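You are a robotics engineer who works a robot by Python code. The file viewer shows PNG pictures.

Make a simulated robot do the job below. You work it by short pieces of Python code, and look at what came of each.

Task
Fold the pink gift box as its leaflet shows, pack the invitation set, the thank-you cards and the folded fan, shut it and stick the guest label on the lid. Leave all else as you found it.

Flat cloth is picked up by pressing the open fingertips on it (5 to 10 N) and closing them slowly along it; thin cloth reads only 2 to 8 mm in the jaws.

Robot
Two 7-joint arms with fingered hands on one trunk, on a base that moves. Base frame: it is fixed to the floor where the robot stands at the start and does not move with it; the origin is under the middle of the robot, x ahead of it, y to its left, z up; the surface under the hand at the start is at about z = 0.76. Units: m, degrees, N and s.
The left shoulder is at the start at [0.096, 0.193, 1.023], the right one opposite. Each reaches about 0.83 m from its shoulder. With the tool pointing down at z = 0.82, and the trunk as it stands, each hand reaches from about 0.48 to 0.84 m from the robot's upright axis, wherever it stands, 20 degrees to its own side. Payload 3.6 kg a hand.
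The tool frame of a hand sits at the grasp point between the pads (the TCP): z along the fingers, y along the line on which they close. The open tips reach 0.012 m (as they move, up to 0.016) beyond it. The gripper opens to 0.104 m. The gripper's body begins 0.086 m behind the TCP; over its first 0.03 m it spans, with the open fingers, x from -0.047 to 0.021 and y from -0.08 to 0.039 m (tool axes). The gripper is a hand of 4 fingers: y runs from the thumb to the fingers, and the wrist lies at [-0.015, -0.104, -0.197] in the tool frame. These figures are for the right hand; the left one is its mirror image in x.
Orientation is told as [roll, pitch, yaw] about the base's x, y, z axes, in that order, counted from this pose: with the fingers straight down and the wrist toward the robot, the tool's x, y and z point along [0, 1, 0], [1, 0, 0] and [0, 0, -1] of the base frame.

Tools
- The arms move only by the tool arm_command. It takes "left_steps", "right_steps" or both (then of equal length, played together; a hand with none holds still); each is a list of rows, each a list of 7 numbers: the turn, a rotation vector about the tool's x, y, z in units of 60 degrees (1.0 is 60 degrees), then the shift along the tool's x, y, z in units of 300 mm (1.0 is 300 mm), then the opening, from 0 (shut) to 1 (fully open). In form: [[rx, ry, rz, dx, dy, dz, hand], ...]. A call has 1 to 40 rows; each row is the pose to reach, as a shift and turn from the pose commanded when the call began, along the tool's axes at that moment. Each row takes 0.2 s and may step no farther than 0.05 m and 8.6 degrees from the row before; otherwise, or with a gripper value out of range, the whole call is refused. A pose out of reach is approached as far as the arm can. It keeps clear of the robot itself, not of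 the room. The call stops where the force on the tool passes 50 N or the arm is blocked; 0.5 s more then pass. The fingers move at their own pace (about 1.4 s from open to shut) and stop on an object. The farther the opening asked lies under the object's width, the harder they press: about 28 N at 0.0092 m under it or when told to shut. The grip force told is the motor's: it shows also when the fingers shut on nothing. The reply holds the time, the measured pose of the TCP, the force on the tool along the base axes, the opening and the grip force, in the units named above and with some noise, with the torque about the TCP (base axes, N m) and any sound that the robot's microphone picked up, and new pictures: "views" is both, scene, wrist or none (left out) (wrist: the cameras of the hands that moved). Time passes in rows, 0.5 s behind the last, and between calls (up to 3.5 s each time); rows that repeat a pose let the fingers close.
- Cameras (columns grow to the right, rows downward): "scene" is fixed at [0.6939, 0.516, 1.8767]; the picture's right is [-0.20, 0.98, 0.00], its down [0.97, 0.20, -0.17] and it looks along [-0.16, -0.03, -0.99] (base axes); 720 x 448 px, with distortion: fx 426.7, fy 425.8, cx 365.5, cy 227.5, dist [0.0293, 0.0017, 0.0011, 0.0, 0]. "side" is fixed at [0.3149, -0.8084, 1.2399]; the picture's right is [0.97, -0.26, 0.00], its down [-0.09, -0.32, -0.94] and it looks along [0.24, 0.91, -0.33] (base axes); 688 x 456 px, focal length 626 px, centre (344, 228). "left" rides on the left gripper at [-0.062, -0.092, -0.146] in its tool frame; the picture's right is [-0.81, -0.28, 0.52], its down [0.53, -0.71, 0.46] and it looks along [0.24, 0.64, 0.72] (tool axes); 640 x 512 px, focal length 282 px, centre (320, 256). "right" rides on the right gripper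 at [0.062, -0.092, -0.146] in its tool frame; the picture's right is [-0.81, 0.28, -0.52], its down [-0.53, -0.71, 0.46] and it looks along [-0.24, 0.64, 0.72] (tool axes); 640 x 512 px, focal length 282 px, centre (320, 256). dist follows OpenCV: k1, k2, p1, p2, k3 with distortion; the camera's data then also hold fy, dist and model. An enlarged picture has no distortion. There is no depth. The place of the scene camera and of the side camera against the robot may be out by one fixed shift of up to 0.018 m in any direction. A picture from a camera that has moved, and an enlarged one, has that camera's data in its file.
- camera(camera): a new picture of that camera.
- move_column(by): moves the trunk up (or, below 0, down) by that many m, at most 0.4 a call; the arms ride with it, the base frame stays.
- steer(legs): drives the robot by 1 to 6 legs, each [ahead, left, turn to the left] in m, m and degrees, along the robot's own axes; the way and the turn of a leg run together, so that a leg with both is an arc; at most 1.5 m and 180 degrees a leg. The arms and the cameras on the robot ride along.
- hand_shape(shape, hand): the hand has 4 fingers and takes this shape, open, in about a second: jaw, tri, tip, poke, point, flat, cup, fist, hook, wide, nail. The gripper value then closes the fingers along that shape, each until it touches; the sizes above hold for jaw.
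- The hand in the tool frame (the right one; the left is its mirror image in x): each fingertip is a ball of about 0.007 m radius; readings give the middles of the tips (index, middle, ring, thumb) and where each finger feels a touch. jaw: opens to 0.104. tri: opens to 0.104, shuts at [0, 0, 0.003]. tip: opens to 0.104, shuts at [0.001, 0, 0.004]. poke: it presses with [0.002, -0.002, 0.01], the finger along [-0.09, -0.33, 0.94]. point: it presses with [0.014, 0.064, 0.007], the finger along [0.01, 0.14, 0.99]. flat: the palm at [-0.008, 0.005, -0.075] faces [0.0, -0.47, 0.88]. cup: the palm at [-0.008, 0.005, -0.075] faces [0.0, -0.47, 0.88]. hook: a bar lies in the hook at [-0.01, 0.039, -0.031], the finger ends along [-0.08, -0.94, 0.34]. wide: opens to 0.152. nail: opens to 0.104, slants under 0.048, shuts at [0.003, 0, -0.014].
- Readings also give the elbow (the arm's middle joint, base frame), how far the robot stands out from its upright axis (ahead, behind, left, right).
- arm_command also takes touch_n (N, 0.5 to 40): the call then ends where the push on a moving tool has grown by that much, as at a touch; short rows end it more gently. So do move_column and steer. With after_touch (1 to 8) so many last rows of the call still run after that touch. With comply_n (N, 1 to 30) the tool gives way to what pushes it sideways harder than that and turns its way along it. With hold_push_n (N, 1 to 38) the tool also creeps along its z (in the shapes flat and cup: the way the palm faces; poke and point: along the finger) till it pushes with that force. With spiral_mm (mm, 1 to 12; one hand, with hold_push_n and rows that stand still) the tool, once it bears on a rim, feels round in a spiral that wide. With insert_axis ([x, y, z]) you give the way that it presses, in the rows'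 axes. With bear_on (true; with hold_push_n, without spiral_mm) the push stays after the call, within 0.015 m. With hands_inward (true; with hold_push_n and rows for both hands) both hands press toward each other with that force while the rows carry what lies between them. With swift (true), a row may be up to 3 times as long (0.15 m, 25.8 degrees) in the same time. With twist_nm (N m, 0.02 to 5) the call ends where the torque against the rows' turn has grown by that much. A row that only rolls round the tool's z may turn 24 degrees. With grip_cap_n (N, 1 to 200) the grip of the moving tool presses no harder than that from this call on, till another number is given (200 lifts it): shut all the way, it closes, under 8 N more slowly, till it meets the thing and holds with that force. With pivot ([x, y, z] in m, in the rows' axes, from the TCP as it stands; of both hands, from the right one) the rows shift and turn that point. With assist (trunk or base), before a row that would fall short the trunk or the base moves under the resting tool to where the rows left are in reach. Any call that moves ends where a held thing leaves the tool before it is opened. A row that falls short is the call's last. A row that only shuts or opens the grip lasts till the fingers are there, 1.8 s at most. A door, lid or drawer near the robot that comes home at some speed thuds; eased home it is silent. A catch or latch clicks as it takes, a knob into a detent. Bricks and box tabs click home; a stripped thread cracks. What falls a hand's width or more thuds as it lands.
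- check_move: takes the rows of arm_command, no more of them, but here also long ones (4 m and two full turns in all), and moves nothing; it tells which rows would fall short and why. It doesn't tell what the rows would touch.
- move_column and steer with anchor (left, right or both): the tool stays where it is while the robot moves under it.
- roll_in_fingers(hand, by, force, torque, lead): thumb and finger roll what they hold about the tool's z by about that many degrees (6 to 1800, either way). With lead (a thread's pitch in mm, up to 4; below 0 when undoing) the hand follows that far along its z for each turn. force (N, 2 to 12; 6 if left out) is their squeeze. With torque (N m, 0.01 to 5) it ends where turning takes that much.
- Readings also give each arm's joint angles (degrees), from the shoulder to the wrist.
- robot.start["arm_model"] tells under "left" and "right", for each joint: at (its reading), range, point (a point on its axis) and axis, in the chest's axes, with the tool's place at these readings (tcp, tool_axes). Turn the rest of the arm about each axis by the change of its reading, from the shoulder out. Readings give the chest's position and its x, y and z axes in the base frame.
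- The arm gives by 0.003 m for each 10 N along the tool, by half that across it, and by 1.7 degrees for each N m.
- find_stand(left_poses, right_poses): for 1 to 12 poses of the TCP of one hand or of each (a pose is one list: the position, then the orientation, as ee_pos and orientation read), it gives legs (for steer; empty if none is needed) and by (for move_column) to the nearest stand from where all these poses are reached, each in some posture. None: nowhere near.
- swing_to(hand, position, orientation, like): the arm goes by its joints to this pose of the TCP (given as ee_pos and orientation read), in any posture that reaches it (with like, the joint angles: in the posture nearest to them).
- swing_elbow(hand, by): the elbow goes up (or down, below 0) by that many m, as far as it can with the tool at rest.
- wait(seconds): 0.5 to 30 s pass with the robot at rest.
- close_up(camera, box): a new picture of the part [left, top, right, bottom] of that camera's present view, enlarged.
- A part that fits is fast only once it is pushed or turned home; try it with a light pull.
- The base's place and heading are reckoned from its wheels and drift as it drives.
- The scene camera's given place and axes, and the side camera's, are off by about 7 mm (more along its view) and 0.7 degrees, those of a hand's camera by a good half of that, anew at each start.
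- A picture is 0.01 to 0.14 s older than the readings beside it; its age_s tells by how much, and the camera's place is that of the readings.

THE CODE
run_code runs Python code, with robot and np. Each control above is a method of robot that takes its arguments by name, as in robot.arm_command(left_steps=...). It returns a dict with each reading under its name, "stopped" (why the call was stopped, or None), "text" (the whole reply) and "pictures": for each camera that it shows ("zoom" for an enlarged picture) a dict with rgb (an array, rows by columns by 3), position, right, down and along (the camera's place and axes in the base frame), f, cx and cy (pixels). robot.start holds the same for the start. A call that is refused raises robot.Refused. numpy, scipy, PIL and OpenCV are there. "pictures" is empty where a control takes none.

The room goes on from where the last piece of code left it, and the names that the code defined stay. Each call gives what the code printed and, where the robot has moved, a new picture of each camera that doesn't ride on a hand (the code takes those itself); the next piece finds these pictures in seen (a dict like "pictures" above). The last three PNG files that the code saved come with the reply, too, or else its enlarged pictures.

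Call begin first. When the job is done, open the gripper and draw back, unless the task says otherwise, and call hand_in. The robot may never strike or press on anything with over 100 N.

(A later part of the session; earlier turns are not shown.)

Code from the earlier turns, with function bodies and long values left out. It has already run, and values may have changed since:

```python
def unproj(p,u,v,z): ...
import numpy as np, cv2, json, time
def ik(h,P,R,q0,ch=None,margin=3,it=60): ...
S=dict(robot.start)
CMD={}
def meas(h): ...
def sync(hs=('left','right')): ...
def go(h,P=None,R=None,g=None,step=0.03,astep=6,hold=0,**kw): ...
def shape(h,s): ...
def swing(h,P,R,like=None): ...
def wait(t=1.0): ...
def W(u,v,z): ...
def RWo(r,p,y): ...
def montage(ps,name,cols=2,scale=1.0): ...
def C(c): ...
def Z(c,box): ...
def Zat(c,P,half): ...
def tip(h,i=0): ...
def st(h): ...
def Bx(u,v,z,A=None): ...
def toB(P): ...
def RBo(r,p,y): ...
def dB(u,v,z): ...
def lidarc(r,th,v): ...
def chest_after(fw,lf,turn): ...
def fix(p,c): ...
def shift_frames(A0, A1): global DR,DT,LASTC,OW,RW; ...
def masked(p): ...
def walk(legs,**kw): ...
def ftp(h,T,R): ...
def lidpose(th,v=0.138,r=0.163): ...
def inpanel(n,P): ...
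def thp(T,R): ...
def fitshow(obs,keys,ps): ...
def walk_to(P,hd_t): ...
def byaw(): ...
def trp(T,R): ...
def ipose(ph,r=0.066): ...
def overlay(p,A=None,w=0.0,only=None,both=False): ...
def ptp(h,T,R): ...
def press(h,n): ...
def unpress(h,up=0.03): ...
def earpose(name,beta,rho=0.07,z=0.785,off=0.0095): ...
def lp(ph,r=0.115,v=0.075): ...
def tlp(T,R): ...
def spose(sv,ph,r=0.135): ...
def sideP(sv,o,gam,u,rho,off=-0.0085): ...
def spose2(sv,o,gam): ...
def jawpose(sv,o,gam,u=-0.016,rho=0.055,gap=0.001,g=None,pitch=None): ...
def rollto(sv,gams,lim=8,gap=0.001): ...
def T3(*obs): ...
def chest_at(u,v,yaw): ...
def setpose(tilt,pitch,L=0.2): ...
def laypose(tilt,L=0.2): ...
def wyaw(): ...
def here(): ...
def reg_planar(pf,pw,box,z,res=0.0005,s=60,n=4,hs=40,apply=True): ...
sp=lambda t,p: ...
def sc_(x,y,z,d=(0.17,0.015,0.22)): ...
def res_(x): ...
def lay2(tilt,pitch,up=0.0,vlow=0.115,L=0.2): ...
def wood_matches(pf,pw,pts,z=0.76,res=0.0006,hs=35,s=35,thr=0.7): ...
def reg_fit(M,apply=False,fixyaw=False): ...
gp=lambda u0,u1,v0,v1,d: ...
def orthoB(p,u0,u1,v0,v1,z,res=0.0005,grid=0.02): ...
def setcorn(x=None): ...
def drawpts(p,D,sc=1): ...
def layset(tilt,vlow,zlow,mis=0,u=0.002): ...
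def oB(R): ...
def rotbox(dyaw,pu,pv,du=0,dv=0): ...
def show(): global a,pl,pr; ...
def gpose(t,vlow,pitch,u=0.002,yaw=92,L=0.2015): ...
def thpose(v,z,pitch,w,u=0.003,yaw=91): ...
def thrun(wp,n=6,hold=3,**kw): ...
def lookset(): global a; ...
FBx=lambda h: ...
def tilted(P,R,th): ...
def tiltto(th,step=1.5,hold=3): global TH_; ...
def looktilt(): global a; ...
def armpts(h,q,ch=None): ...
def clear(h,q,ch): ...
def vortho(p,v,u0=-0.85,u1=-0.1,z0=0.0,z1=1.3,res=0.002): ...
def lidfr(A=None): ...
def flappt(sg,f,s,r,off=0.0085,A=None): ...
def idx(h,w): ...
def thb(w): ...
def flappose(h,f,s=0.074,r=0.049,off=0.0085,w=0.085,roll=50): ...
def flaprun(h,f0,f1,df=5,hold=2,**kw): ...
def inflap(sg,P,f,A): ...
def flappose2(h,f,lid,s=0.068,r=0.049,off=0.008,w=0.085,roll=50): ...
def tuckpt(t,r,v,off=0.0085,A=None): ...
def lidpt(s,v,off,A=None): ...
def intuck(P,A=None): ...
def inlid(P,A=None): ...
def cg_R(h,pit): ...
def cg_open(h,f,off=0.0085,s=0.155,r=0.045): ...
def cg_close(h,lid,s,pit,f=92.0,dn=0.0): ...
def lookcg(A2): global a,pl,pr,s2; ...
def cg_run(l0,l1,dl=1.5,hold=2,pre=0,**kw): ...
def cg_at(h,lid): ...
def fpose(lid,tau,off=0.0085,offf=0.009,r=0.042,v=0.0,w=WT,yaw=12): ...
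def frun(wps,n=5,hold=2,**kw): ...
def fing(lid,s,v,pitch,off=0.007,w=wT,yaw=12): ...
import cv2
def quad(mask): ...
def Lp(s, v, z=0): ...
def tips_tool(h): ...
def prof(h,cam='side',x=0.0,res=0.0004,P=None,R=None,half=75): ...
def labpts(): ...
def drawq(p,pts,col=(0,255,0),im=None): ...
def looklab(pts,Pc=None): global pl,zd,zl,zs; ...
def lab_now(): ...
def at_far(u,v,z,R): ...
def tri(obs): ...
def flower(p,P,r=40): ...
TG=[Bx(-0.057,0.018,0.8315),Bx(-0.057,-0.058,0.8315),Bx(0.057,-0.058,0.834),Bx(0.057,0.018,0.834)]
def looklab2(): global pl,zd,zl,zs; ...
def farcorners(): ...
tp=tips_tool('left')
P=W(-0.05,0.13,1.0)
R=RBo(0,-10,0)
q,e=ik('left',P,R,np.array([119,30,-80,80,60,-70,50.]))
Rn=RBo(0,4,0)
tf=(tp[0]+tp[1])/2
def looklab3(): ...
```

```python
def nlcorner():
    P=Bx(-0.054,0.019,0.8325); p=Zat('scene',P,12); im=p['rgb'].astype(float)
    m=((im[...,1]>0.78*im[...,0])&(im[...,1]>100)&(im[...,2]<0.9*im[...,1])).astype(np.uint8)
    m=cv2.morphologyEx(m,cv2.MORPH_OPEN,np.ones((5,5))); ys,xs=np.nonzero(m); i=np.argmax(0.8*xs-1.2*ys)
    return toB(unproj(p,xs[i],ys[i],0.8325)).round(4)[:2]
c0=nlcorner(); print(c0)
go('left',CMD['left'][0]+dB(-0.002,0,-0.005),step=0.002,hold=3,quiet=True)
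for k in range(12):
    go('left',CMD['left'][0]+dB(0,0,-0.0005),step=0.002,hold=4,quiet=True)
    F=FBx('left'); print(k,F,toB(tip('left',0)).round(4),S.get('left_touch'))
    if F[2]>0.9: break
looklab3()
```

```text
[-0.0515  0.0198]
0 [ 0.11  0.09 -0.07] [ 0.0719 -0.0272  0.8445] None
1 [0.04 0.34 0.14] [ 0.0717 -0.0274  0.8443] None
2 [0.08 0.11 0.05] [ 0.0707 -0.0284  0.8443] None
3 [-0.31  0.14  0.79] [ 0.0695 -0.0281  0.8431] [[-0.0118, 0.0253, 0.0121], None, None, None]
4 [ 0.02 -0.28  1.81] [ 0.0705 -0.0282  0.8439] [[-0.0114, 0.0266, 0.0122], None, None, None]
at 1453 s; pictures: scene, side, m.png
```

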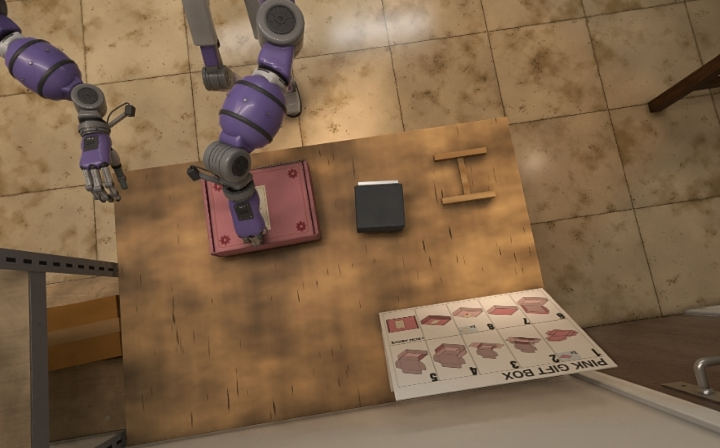

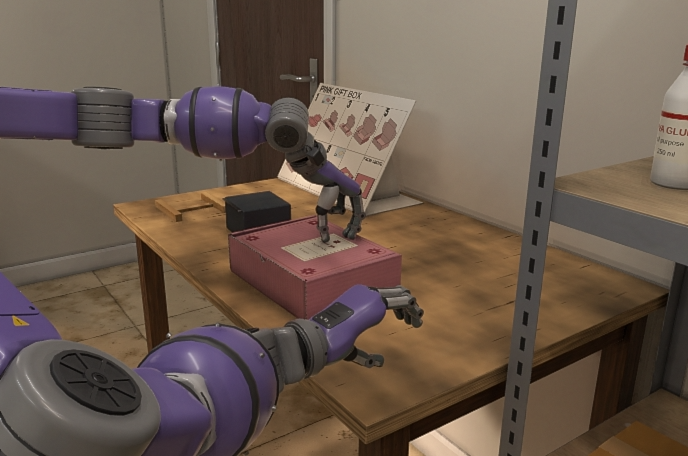

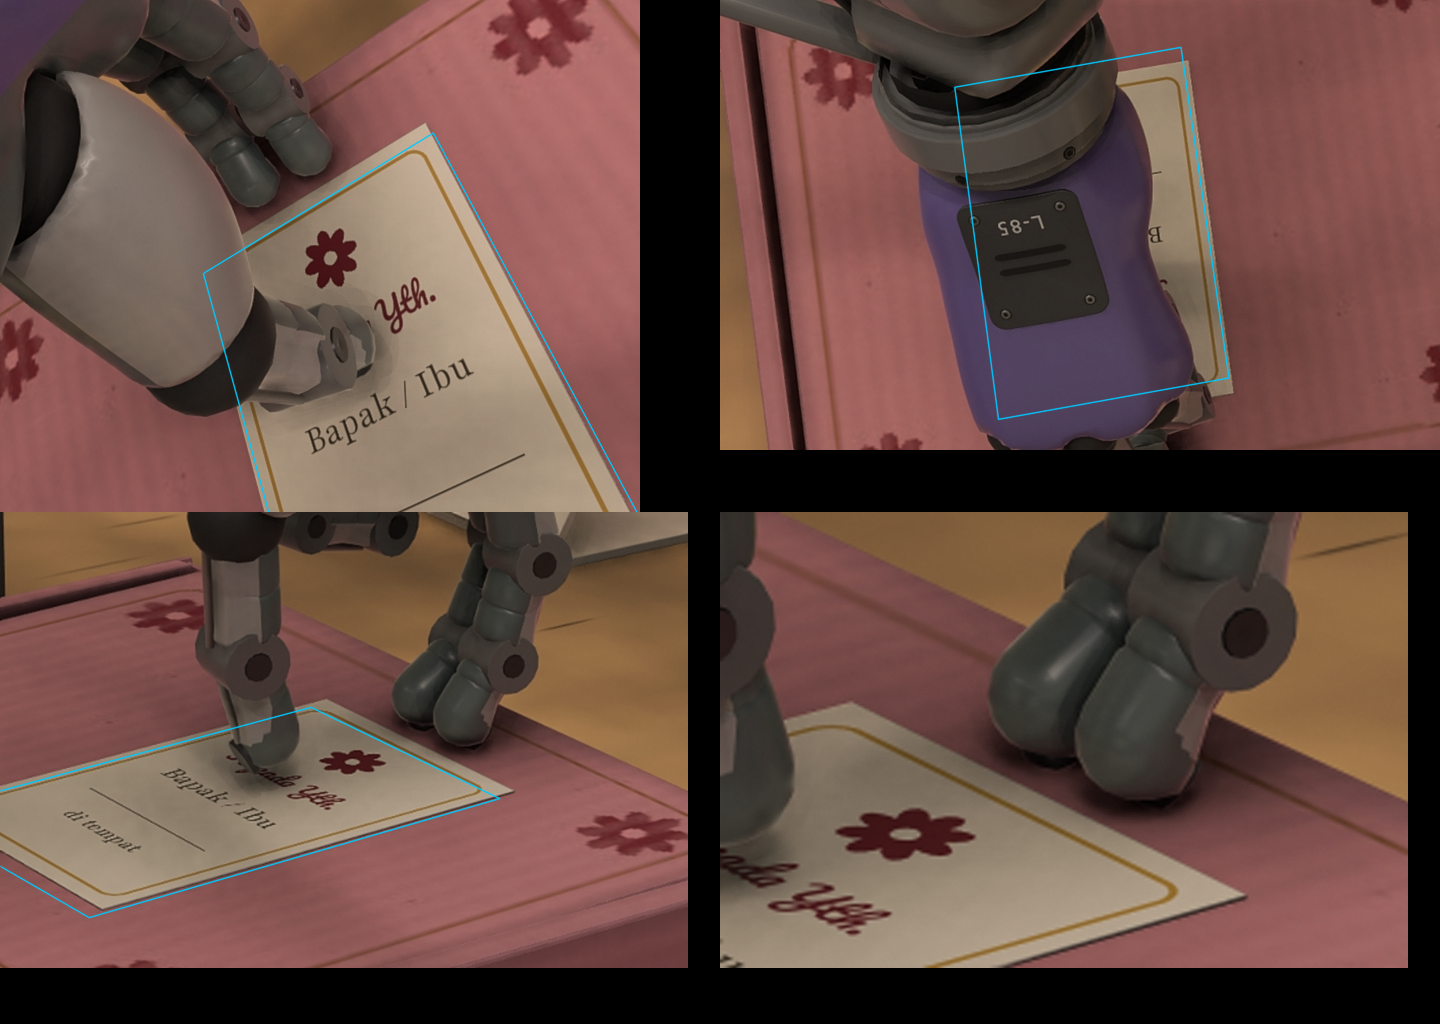

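```python
Pc=CMD['left'][0].copy()
go('left',Pc+dB(0,0,0.003),step=0.002,quiet=True)
go('left',Pc+dB(-0.002,0.011,0.003),step=0.004,hold=2,quiet=True)
go('left',Pc+dB(-0.002,0.011,0.0008),step=0.001,hold=4,quiet=True)
for k in range(6):
    F=FBx('left'); print(F,toB(tip('left',0)).round(4),S.get('left_touch'))
    if F[2]>0.7: break
    go('left',CMD['left'][0]+dB(0,0,-0.0004),step=0.002,hold=4,quiet=True)
for k in range(12):
    dz=np.clip((FBx('left')[2]-1.2)*0.0002,-0.0003,0.0004)
    go('left',CMD['left'][0]+dB(-0.0013,0,dz),step=0.002,hold=4,quiet=True)
    c=nlcorner(); print(k,FBx('left'),toB(tip('left',0)).round(4),c)
    if c[0]<-0.0562 or toB(tip('left',0))[0]<0.0535: break
looklab3()
```

```text
[ 0.04 -0.24  0.12] [ 0.067  -0.0161  0.8443] None
[-0.13 -0.06 -0.22] [ 0.0674 -0.0158  0.8441] None
[ 0.08  0.13 -0.02] [ 0.0675 -0.0158  0.8441] None
[-0.12  0.49  1.52] [ 0.067  -0.0178  0.8429] [[-0.0112, 0.026, 0.0126], None, None, None]
0 [0.23 0.08 2.13] [ 0.0676 -0.0163  0.8423] [-0.0515  0.0198]
1 [ 0.4  -0.07  2.56] [ 0.0664 -0.017   0.8429] [-0.0963  0.0031]
at 1462 s; pictures: scene, side, m.png
```

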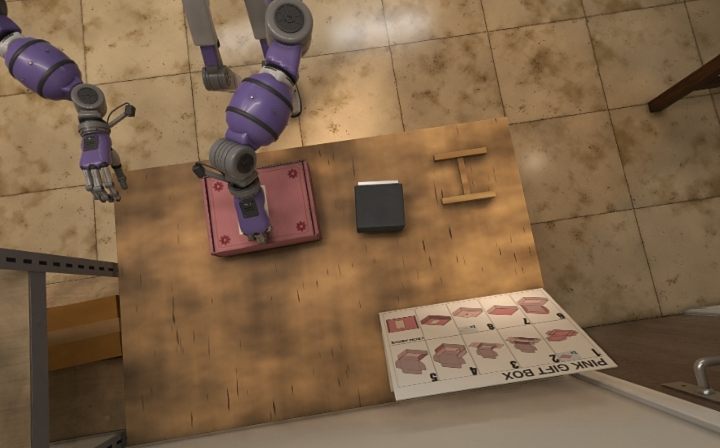

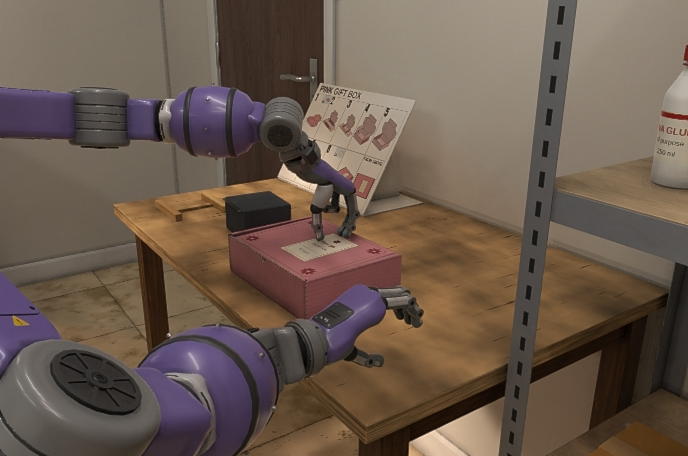

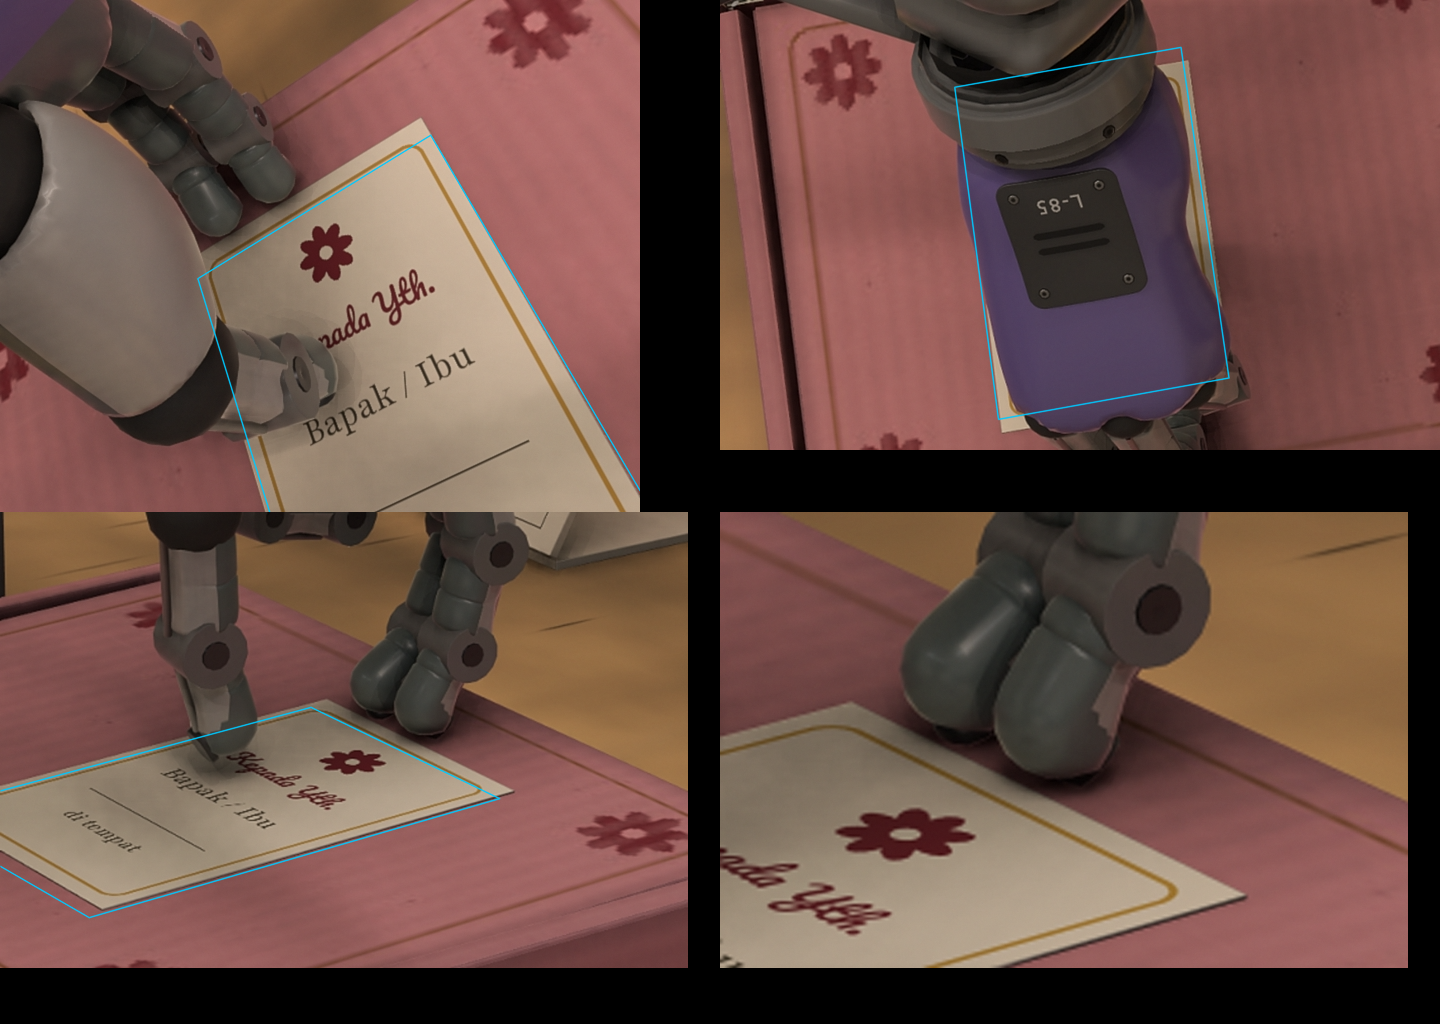

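```python
def frcorner():
    P=Bx(0.059,-0.05,0.835); p=Zat('side',P,16); im=p['rgb'].astype(float)
    m=((im[...,1]>0.78*im[...,0])&(im[...,1]>100)&(im[...,2]<0.9*im[...,1])).astype(np.uint8)
    m=cv2.morphologyEx(m,cv2.MORPH_OPEN,np.ones((3,3)))
    n,lab,stt,_=cv2.connectedComponentsWithStats(m); k=1+np.argmax(stt[1:,4]); ys,xs=np.nonzero(lab==k); i=np.argmax(xs)
    return toB(unproj(p,xs[i],ys[i],0.835)).round(4)[:2]
c0=frcorner(); print(c0)
for k in range(12):
    dz=np.clip((FBx('left')[2]-1.3)*0.0002,-0.0003,0.0004)
    go('left',CMD['left'][0]+dB(-0.0012,0,dz),step=0.002,hold=4,quiet=True)
    c=frcorner(); F=FBx('left'); print(k,F,toB(tip('left',0)).round(4),c)
    if c[0]<c0[0]-0.0044 or toB(tip('left',0))[0]<0.0535 or abs(F[0])>1.6: break
looklab3()
```

```text
[ 0.055  -0.0521]
0 [ 0.79 -0.14  2.19] [ 0.0632 -0.0162  0.8432] [ 0.0553 -0.0515]
1 [ 0.22 -0.04  0.05] [ 0.0614 -0.0168  0.8427] [ 0.055  -0.0521]
2 [-0.03 -0.42  0.73] [ 0.0631 -0.0167  0.8433] [ 0.0551 -0.0518]
3 [1.41 0.17 2.45] [ 0.0617 -0.0184  0.8423] [ 0.0551 -0.0518]
4 [ 0.44 -0.2   1.19] [ 0.0573 -0.0158  0.8433] [ 0.0519 -0.0522]
5 [0.33 0.08 1.73] [ 0.0586 -0.0172  0.8441] [ 0.0517 -0.0524]
6 [0.09 0.15 0.54] [ 0.0558 -0.0167  0.8447] [ 0.0517 -0.0524]
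7 [ 0.15 -0.13  1.45] [ 0.0548 -0.0174  0.8446] [ 0.0517 -0.0524]
8 [0.56 0.27 2.14] [ 0.054  -0.018   0.8442] [ 0.0515 -0.0527]
9 [ 0.29 -0.07  1.85] [ 0.0515 -0.0182  0.8426] [ 0.0519 -0.0522]
at 1475 s; pictures: scene, side, m.png
```

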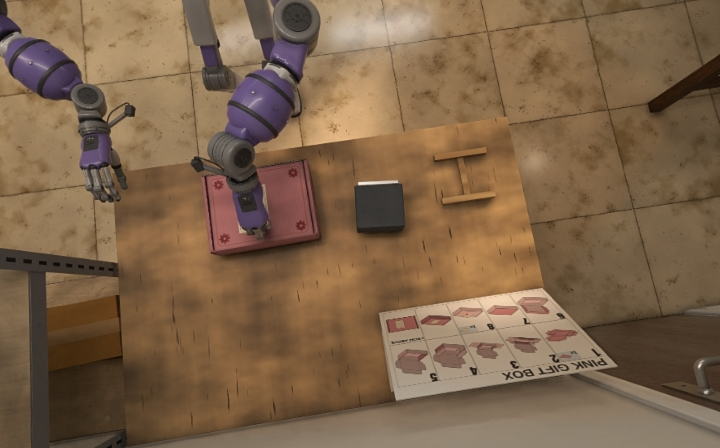

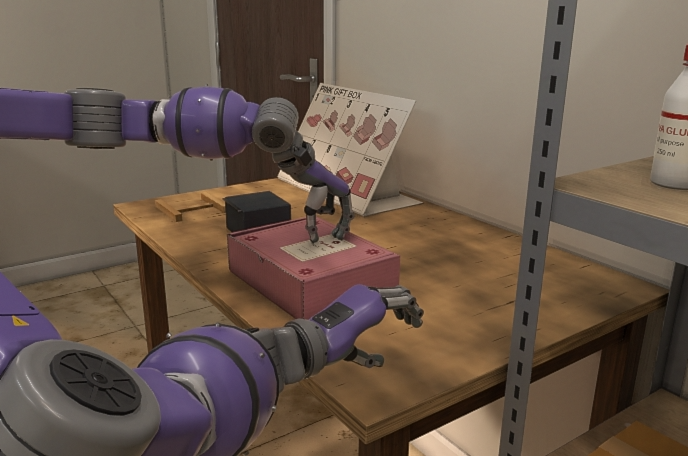

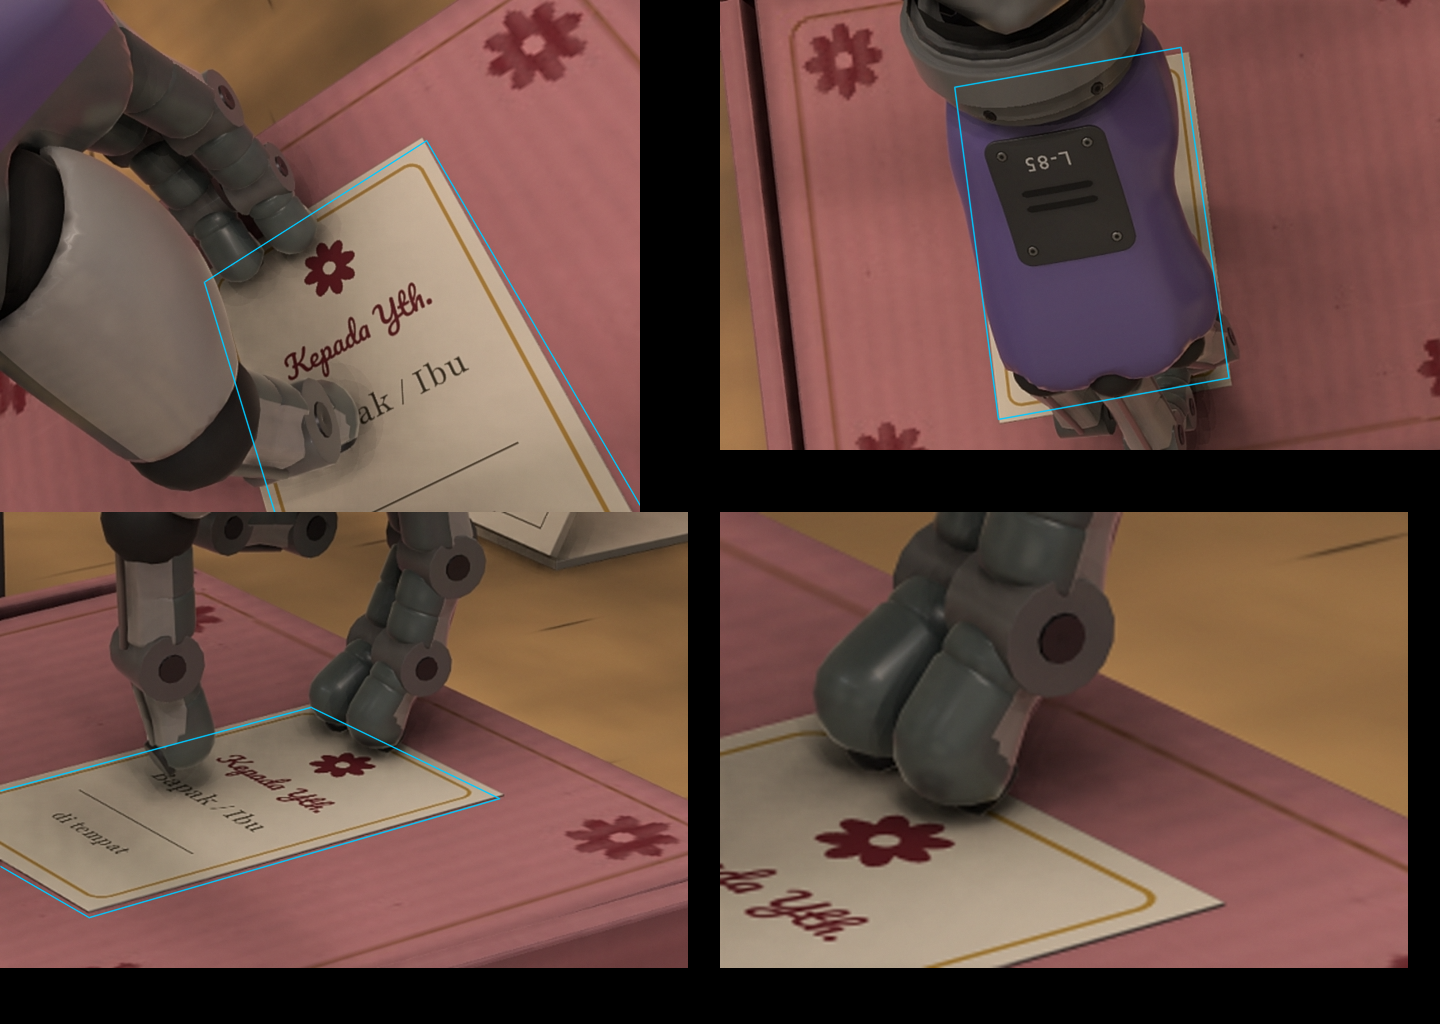

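```python
go('left',CMD['left'][0]+dB(0,0,0.02),step=0.004,quiet=True)
go('left',CMD['left'][0]+dB(-0.03,0.13,0.05),step=0.02,hold=2)
def flowers():
    res=[]
    for u,v in [(0.068,-0.0935),(-0.068,-0.0935),(-0.068,0.0935),(0.068,0.0935)]:
        z=0.8326+u*0.023; P=Bx(u,v,z); a=Zat('scene',P,18); ra=0.019*a['f']/np.linalg.norm(P-a['position'])
        fa=flower(a,P,ra); res.append(toB(unproj(a,fa[0],fa[1],z))[:2])
    return np.array(res)
print(flowers().round(4)); print(farcorners())
a=Z('scene',[190,150,335,265]); o1=orthoB(a,-0.13,0.13,-0.16,0.16,0.833,0.0004,0.02)
montage([o1,Z('side',[220,190,420,335])],'m.png',2)
```

```text
left W [-0.0229  0.2026  0.9191] o [ 0.2  4.  -2.3] F [0.1 0.3 0.3] w 0.036 gf 0.0 q [114, 38, -76, 75, 61, -72, 40] T None
[[ 0.0643 -0.0944]
 [-0.0729 -0.093 ]
 [-0.0712  0.1053]
 [ 0.0658  0.0926]]
[[0.0594, 0.0184], [0.0583, -0.0572], [-0.0555, -0.0553], [-0.0542, 0.0204]]
at 1479 s; pictures: scene, side, m.png
```

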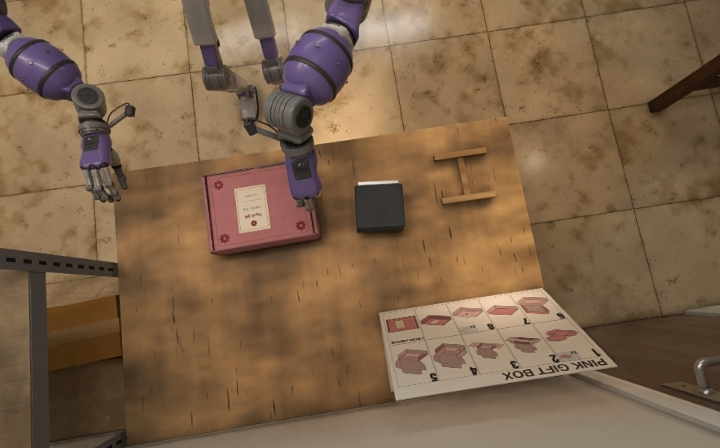

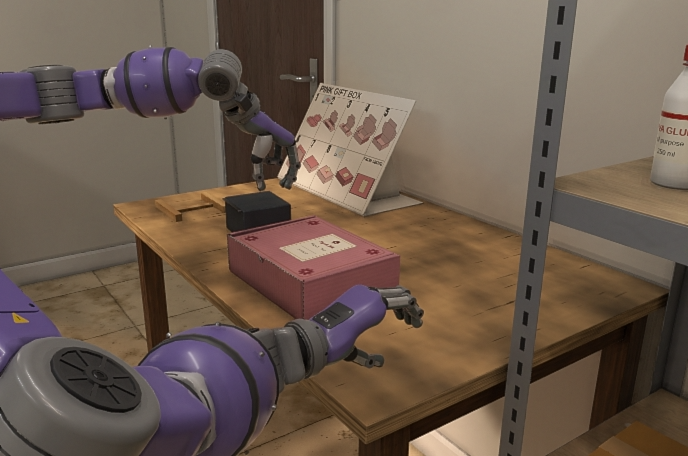

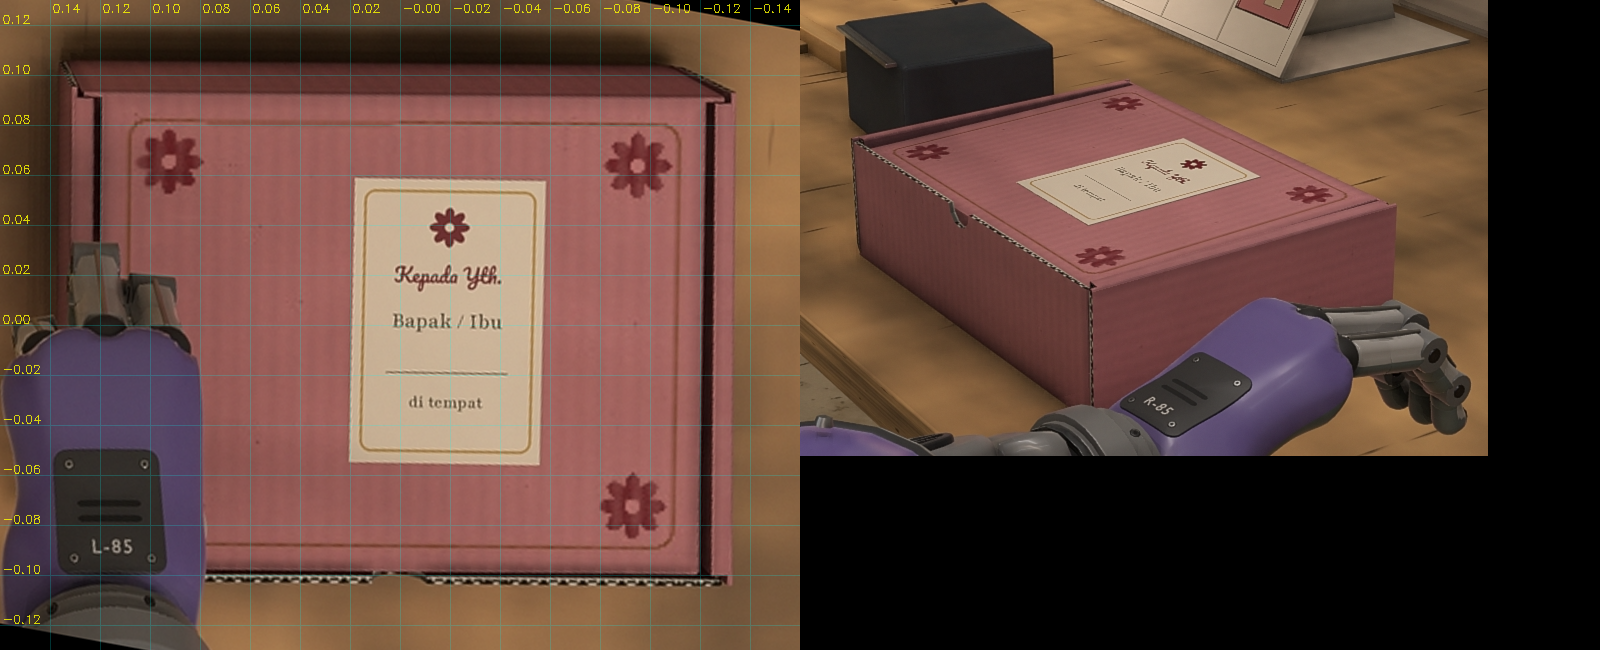

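```python
rotbox(-0.55,0,0,-0.0036,-0.0002)
shape('left','poke')
print(tips_tool('left').round(4))
Rk=RBo(0,-8,-10); PK=np.array([-0.002,-0.002,0.01])
def lz(u): return 0.8332+0.023*u
def over(u,v,h): return Bx(u,v,lz(u)+h)-Rk@PK
go('left',over(0.005,-0.018,0.05),Rk,step=0.02,grip_cap_n=200)
go('left',over(0.005,-0.018,0.005),Rk,step=0.008,hold=3)
print(tips_tool('left').round(4))
for k in range(14):
    go('left',CMD['left'][0]+dB(0,0,-0.001),step=0.002,hold=4,quiet=True)
    F=FBx('left'); P,R=meas('left')[:2]; print(k,F,toB(P+R@PK).round(4),S.get('left_touch'))
    if F[2]>7.5: break
wait(1.5); print(FBx('left'))
montage([Z('side',[220,160,420,335]),C('left')],'m.png',2)
```

```text
[[-0.0008  0.0057  0.005 ]
 [ 0.0095 -0.0032 -0.045 ]
 [ 0.0251 -0.0069 -0.0489]
 [-0.0109  0.0007 -0.0395]]
left W [-0.0252  0.062   0.8928] o [  0.5  -7.9 -12.7] F [ 0.3 -0.   0. ] w 0.0 gf 0.1 q [110, 27, -79, 81, 45, -63, 51] T None
left W [-0.0245  0.0653  0.8491] o [  0.4  -7.9 -12.7] F [-0.8 -0.3  0.3] w 0.0 gf 0.0 q [106, 27, -81, 79, 41, -58, 53] T None
[[-0.0036  0.0011  0.0036]
 [ 0.0086 -0.0035 -0.0474]
 [ 0.025  -0.0063 -0.0549]
 [-0.0068 -0.0034 -0.0406]]
0 [-0.05 -0.05 -0.18] [ 0.0027 -0.0171  0.8387] None
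1 [ 0.01 -0.04  0.04] [ 0.0027 -0.0172  0.8387] None
2 [ 0.04 -0.03 -0.03] [ 0.0035 -0.0174  0.8377] None
3 [ 0.11 -0.19 -0.15] [ 0.0037 -0.0168  0.836 ] None
4 [ 0.11 -0.14  1.29] [ 0.002  -0.0175  0.8347] [[-0.0052, 0.0038, 0.0108], None, None, None]
5 [-0.82 -0.46  2.02] [ 0.0021 -0.0175  0.8348] [[-0.0046, 0.0039, 0.0119], None, None, None]
6 [-1.35  0.77  5.22] [ 0.0032 -0.0177  0.8337] [[-0.005, 0.0037, 0.0104], None, None, None]
7 [-1.03  0.72  5.16] [ 0.0031 -0.0178  0.8337] [[-0.0047, 0.0041, 0.0114], None, None, None]
8 [-1.3   0.99  8.01] [ 0.0032 -0.0178  0.8336] [[-0.0053, 0.0042, 0.0116], None, None, None]
[-1.09  0.59  8.13]
at 1497 s; pictures: scene, side, m.png
```

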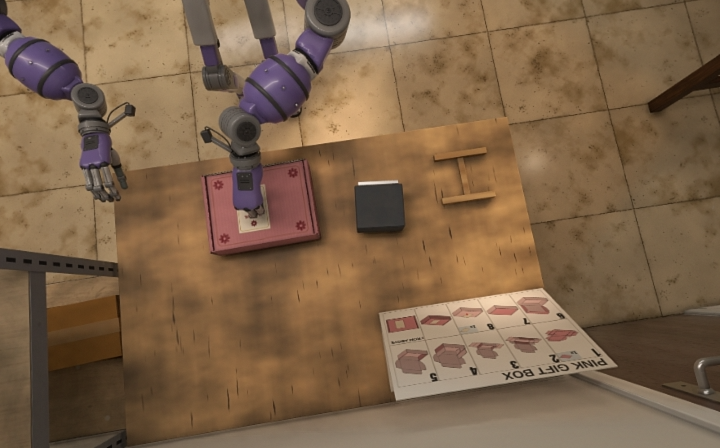

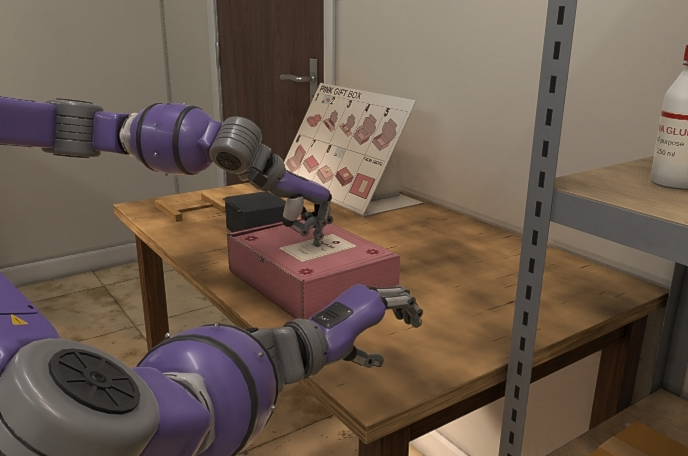

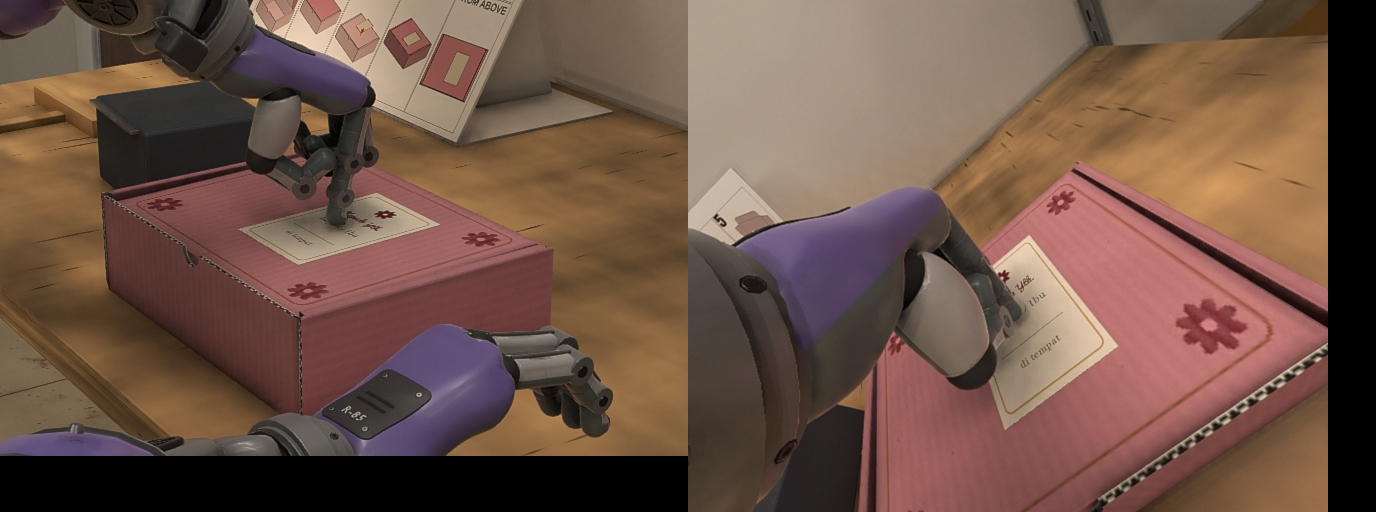

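```python
go('left',CMD['left'][0]+dB(0,0,0.015),step=0.004,quiet=True)
PK=np.array([-0.005,0.004,0.0113])
for du,dv in [(0.044,0.026),(0.044,-0.026),(0,-0.026),(-0.044,-0.026),(-0.044,0.026),(0,0.026)]:
    u,v=0.0055+du,-0.018+dv
    go('left',over(u,v,0.012),Rk,step=0.015,quiet=True)
    go('left',over(u,v,0.001),Rk,step=0.004,hold=3,quiet=True)
    for k in range(8):
        go('left',CMD['left'][0]+dB(0,0,-0.001),step=0.002,hold=3,quiet=True)
        F=FBx('left')
        if F[2]>6.0: break
    wait(0.8); P,R=meas('left')[:2]; print((du,dv),k,FBx('left'),toB(P+R@PK).round(4))
    go('left',over(u,v,0.012),Rk,step=0.004,quiet=True)
go('left',CMD['left'][0]+dB(0,0,0.06),step=0.02)
go('left',W(-0.13,0.30,0.97),RWo(0,-15,-10),step=0.03,hold=2)
print(flowers().round(4)); print(farcorners())
a=Z('scene',[190,150,335,265]); o1=orthoB(a,-0.13,0.13,-0.16,0.16,0.833,0.0004,0.02)
montage([o1,Z('side',[220,190,420,335])],'m.png',2)
```

```text
(0.044, 0.026) 5 [ 1.54 -0.14  4.47] [0.0501 0.0082 0.8334]
(0.044, -0.026) 4 [ 1.01 -0.35  6.07] [ 0.0506 -0.0447  0.8352]
(0, -0.026) 3 [ 1.8  -0.73  5.75] [ 0.0076 -0.0445  0.8341]
(-0.044, -0.026) 4 [-0.82  0.57  7.07] [-0.0379 -0.0437  0.8338]
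(-0.044, 0.026) 5 [-0.06  1.08  8.03] [-0.0382  0.0077  0.8325]
(0, 0.026) 4 [-1.06  0.45  5.86] [0.0066 0.0076 0.8325]
left W [-0.0256  0.0921  0.9169] o [  0.4  -8.1 -12.7] F [-0.2 -0.6  0.4] w 0.0 gf 0.1 q [113, 32, -80, 84, 49, -63, 49] T None
left W [-0.1294  0.2984  0.9701] o [  0.  -15.1 -10.4] F [-0.1  0.2 -0.5] w 0.0 gf 0.1 q [110, 76, -73, 117, 56, -55, 44] T None
[[ 0.0688 -0.0936]
 [-0.0683 -0.0935]
 [-0.0683  0.0933]
 [ 0.0686  0.0933]]
[[0.063, 0.0191], [0.0623, -0.0567], [-0.0515, -0.0556], [-0.0509, 0.0197]]
at 1559 s; pictures: scene, side, m.png
```

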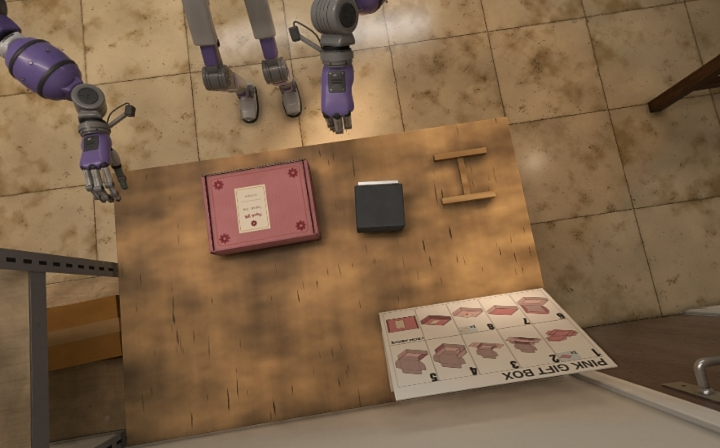

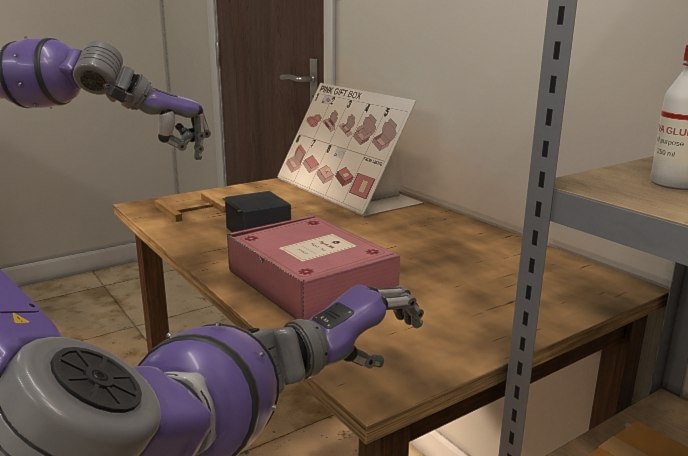

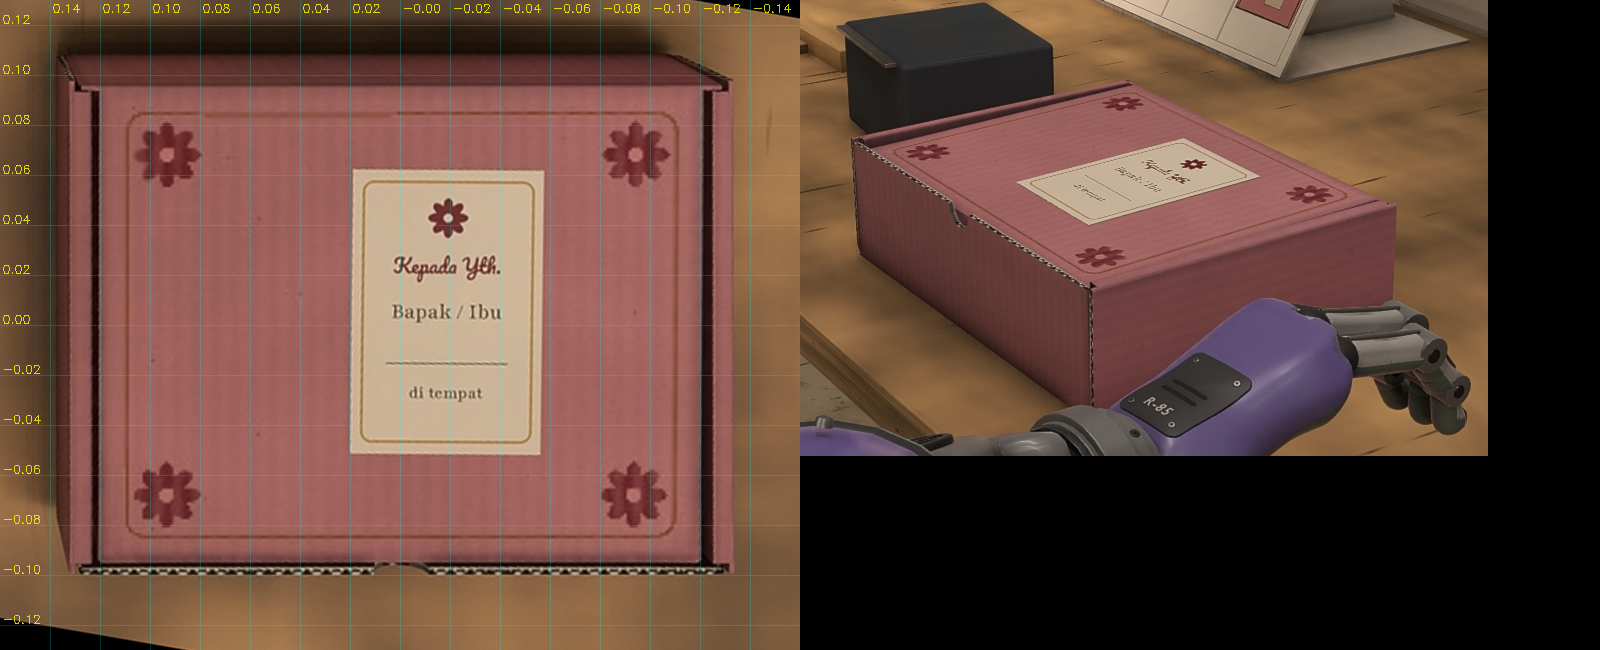

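```python
shape('left','jaw')
sync('left'); sync('right')
go('left',W(-0.18,0.36,0.98),RWo(0,-15,-5),g=1.0,hold=2)
go('right',W(-0.17,-0.24,0.90),RWo(0,-35,0),g=1.0)
go('right',W(-0.22,-0.22,0.96),RWo(0,-15,0),g=1.0,hold=4)
b0=Z('scene',[190,150,335,265])
wait(20)
b1=Z('scene',[190,150,335,265]); print('mean change over 20 s',np.abs(cv2.GaussianBlur(b0['rgb'],(5,5),0).astype(float)-cv2.GaussianBlur(b1['rgb'],(5,5),0)).mean())
ps=C('scene'); s0=robot.start['pictures']['scene']['rgb']
montage([s0,ps['rgb'],b1['rgb'],C('right')['rgb']],'m.png',2)
st('left'); st('right')
```

```text
left W [-0.1808  0.3598  0.9788] o [  0.2 -14.9  -4.9] F [ 0.3  0.3 -1. ] w 0.1037 gf 0.0 q [108, 90, -71, 124, 59, -53, 44] T None
right W [-0.1729 -0.2411  0.898 ] o [  0.2 -34.9  -0.4] F [-0.3 -0.3 -0.3] w 0.0948 gf 0.1 q [82, 74, -69, 126, -2, -47, 85] T None
right W [-0.222  -0.2211  0.963 ] o [  0.1 -15.   -0.4] F [-0.3 -0.4  1.1] w 0.0948 gf 0.0 q [100, 74, -64, 133, 46, -68, 60] T None
mean change over 20 s 0.34994135802469134
left W [-0.1806  0.3597  0.9786] o [  0.3 -14.9  -4.9] F [-0.8  0.2  0.7] w 0.1037 gf 0.1 q [108, 90, -71, 124, 59, -53, 44] T None
right W [-0.2219 -0.2213  0.963 ] o [  0.1 -15.   -0.4] F [ 0.5 -0.8 -0.3] w 0.0948 gf 0.0 q [100, 74, -64, 133, 46, -68, 60] T None
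at 1588 s; pictures: scene, side, m.png
```

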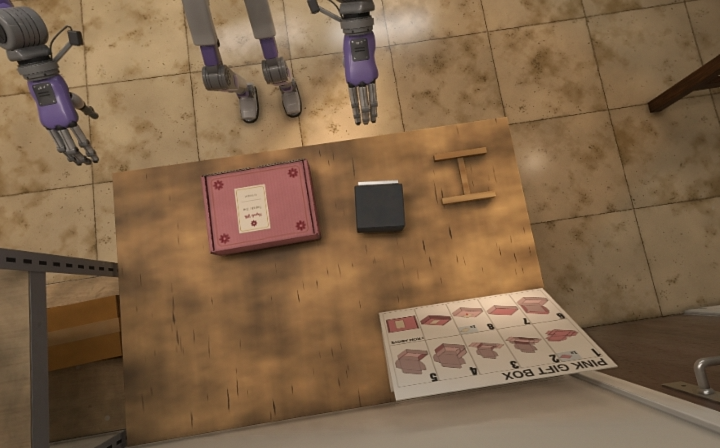

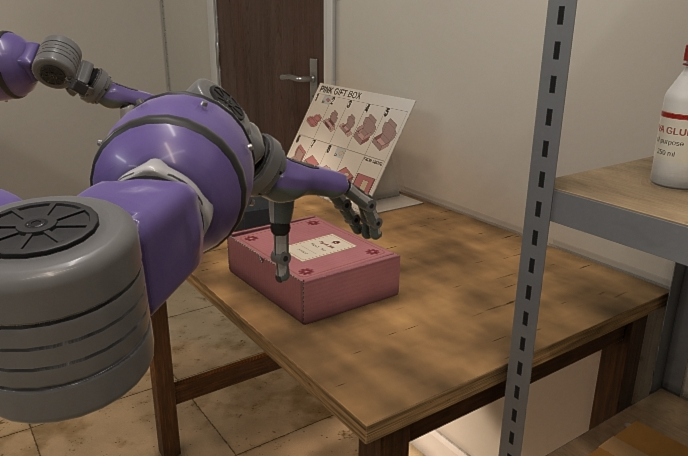

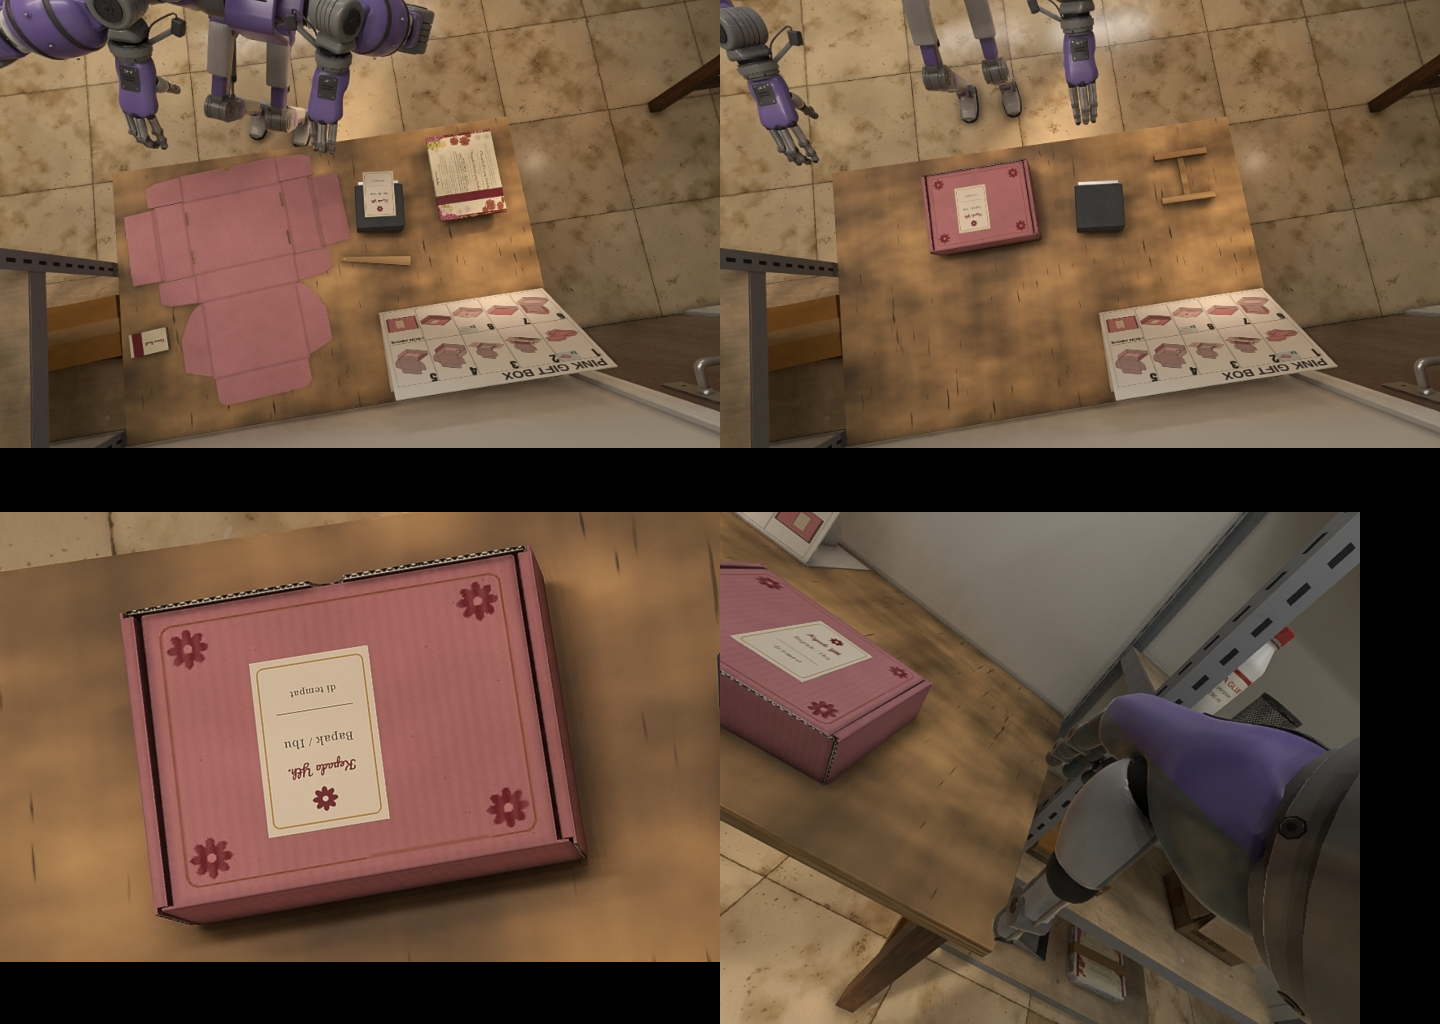

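Request:
hand_in()

```text
Handed in.
```

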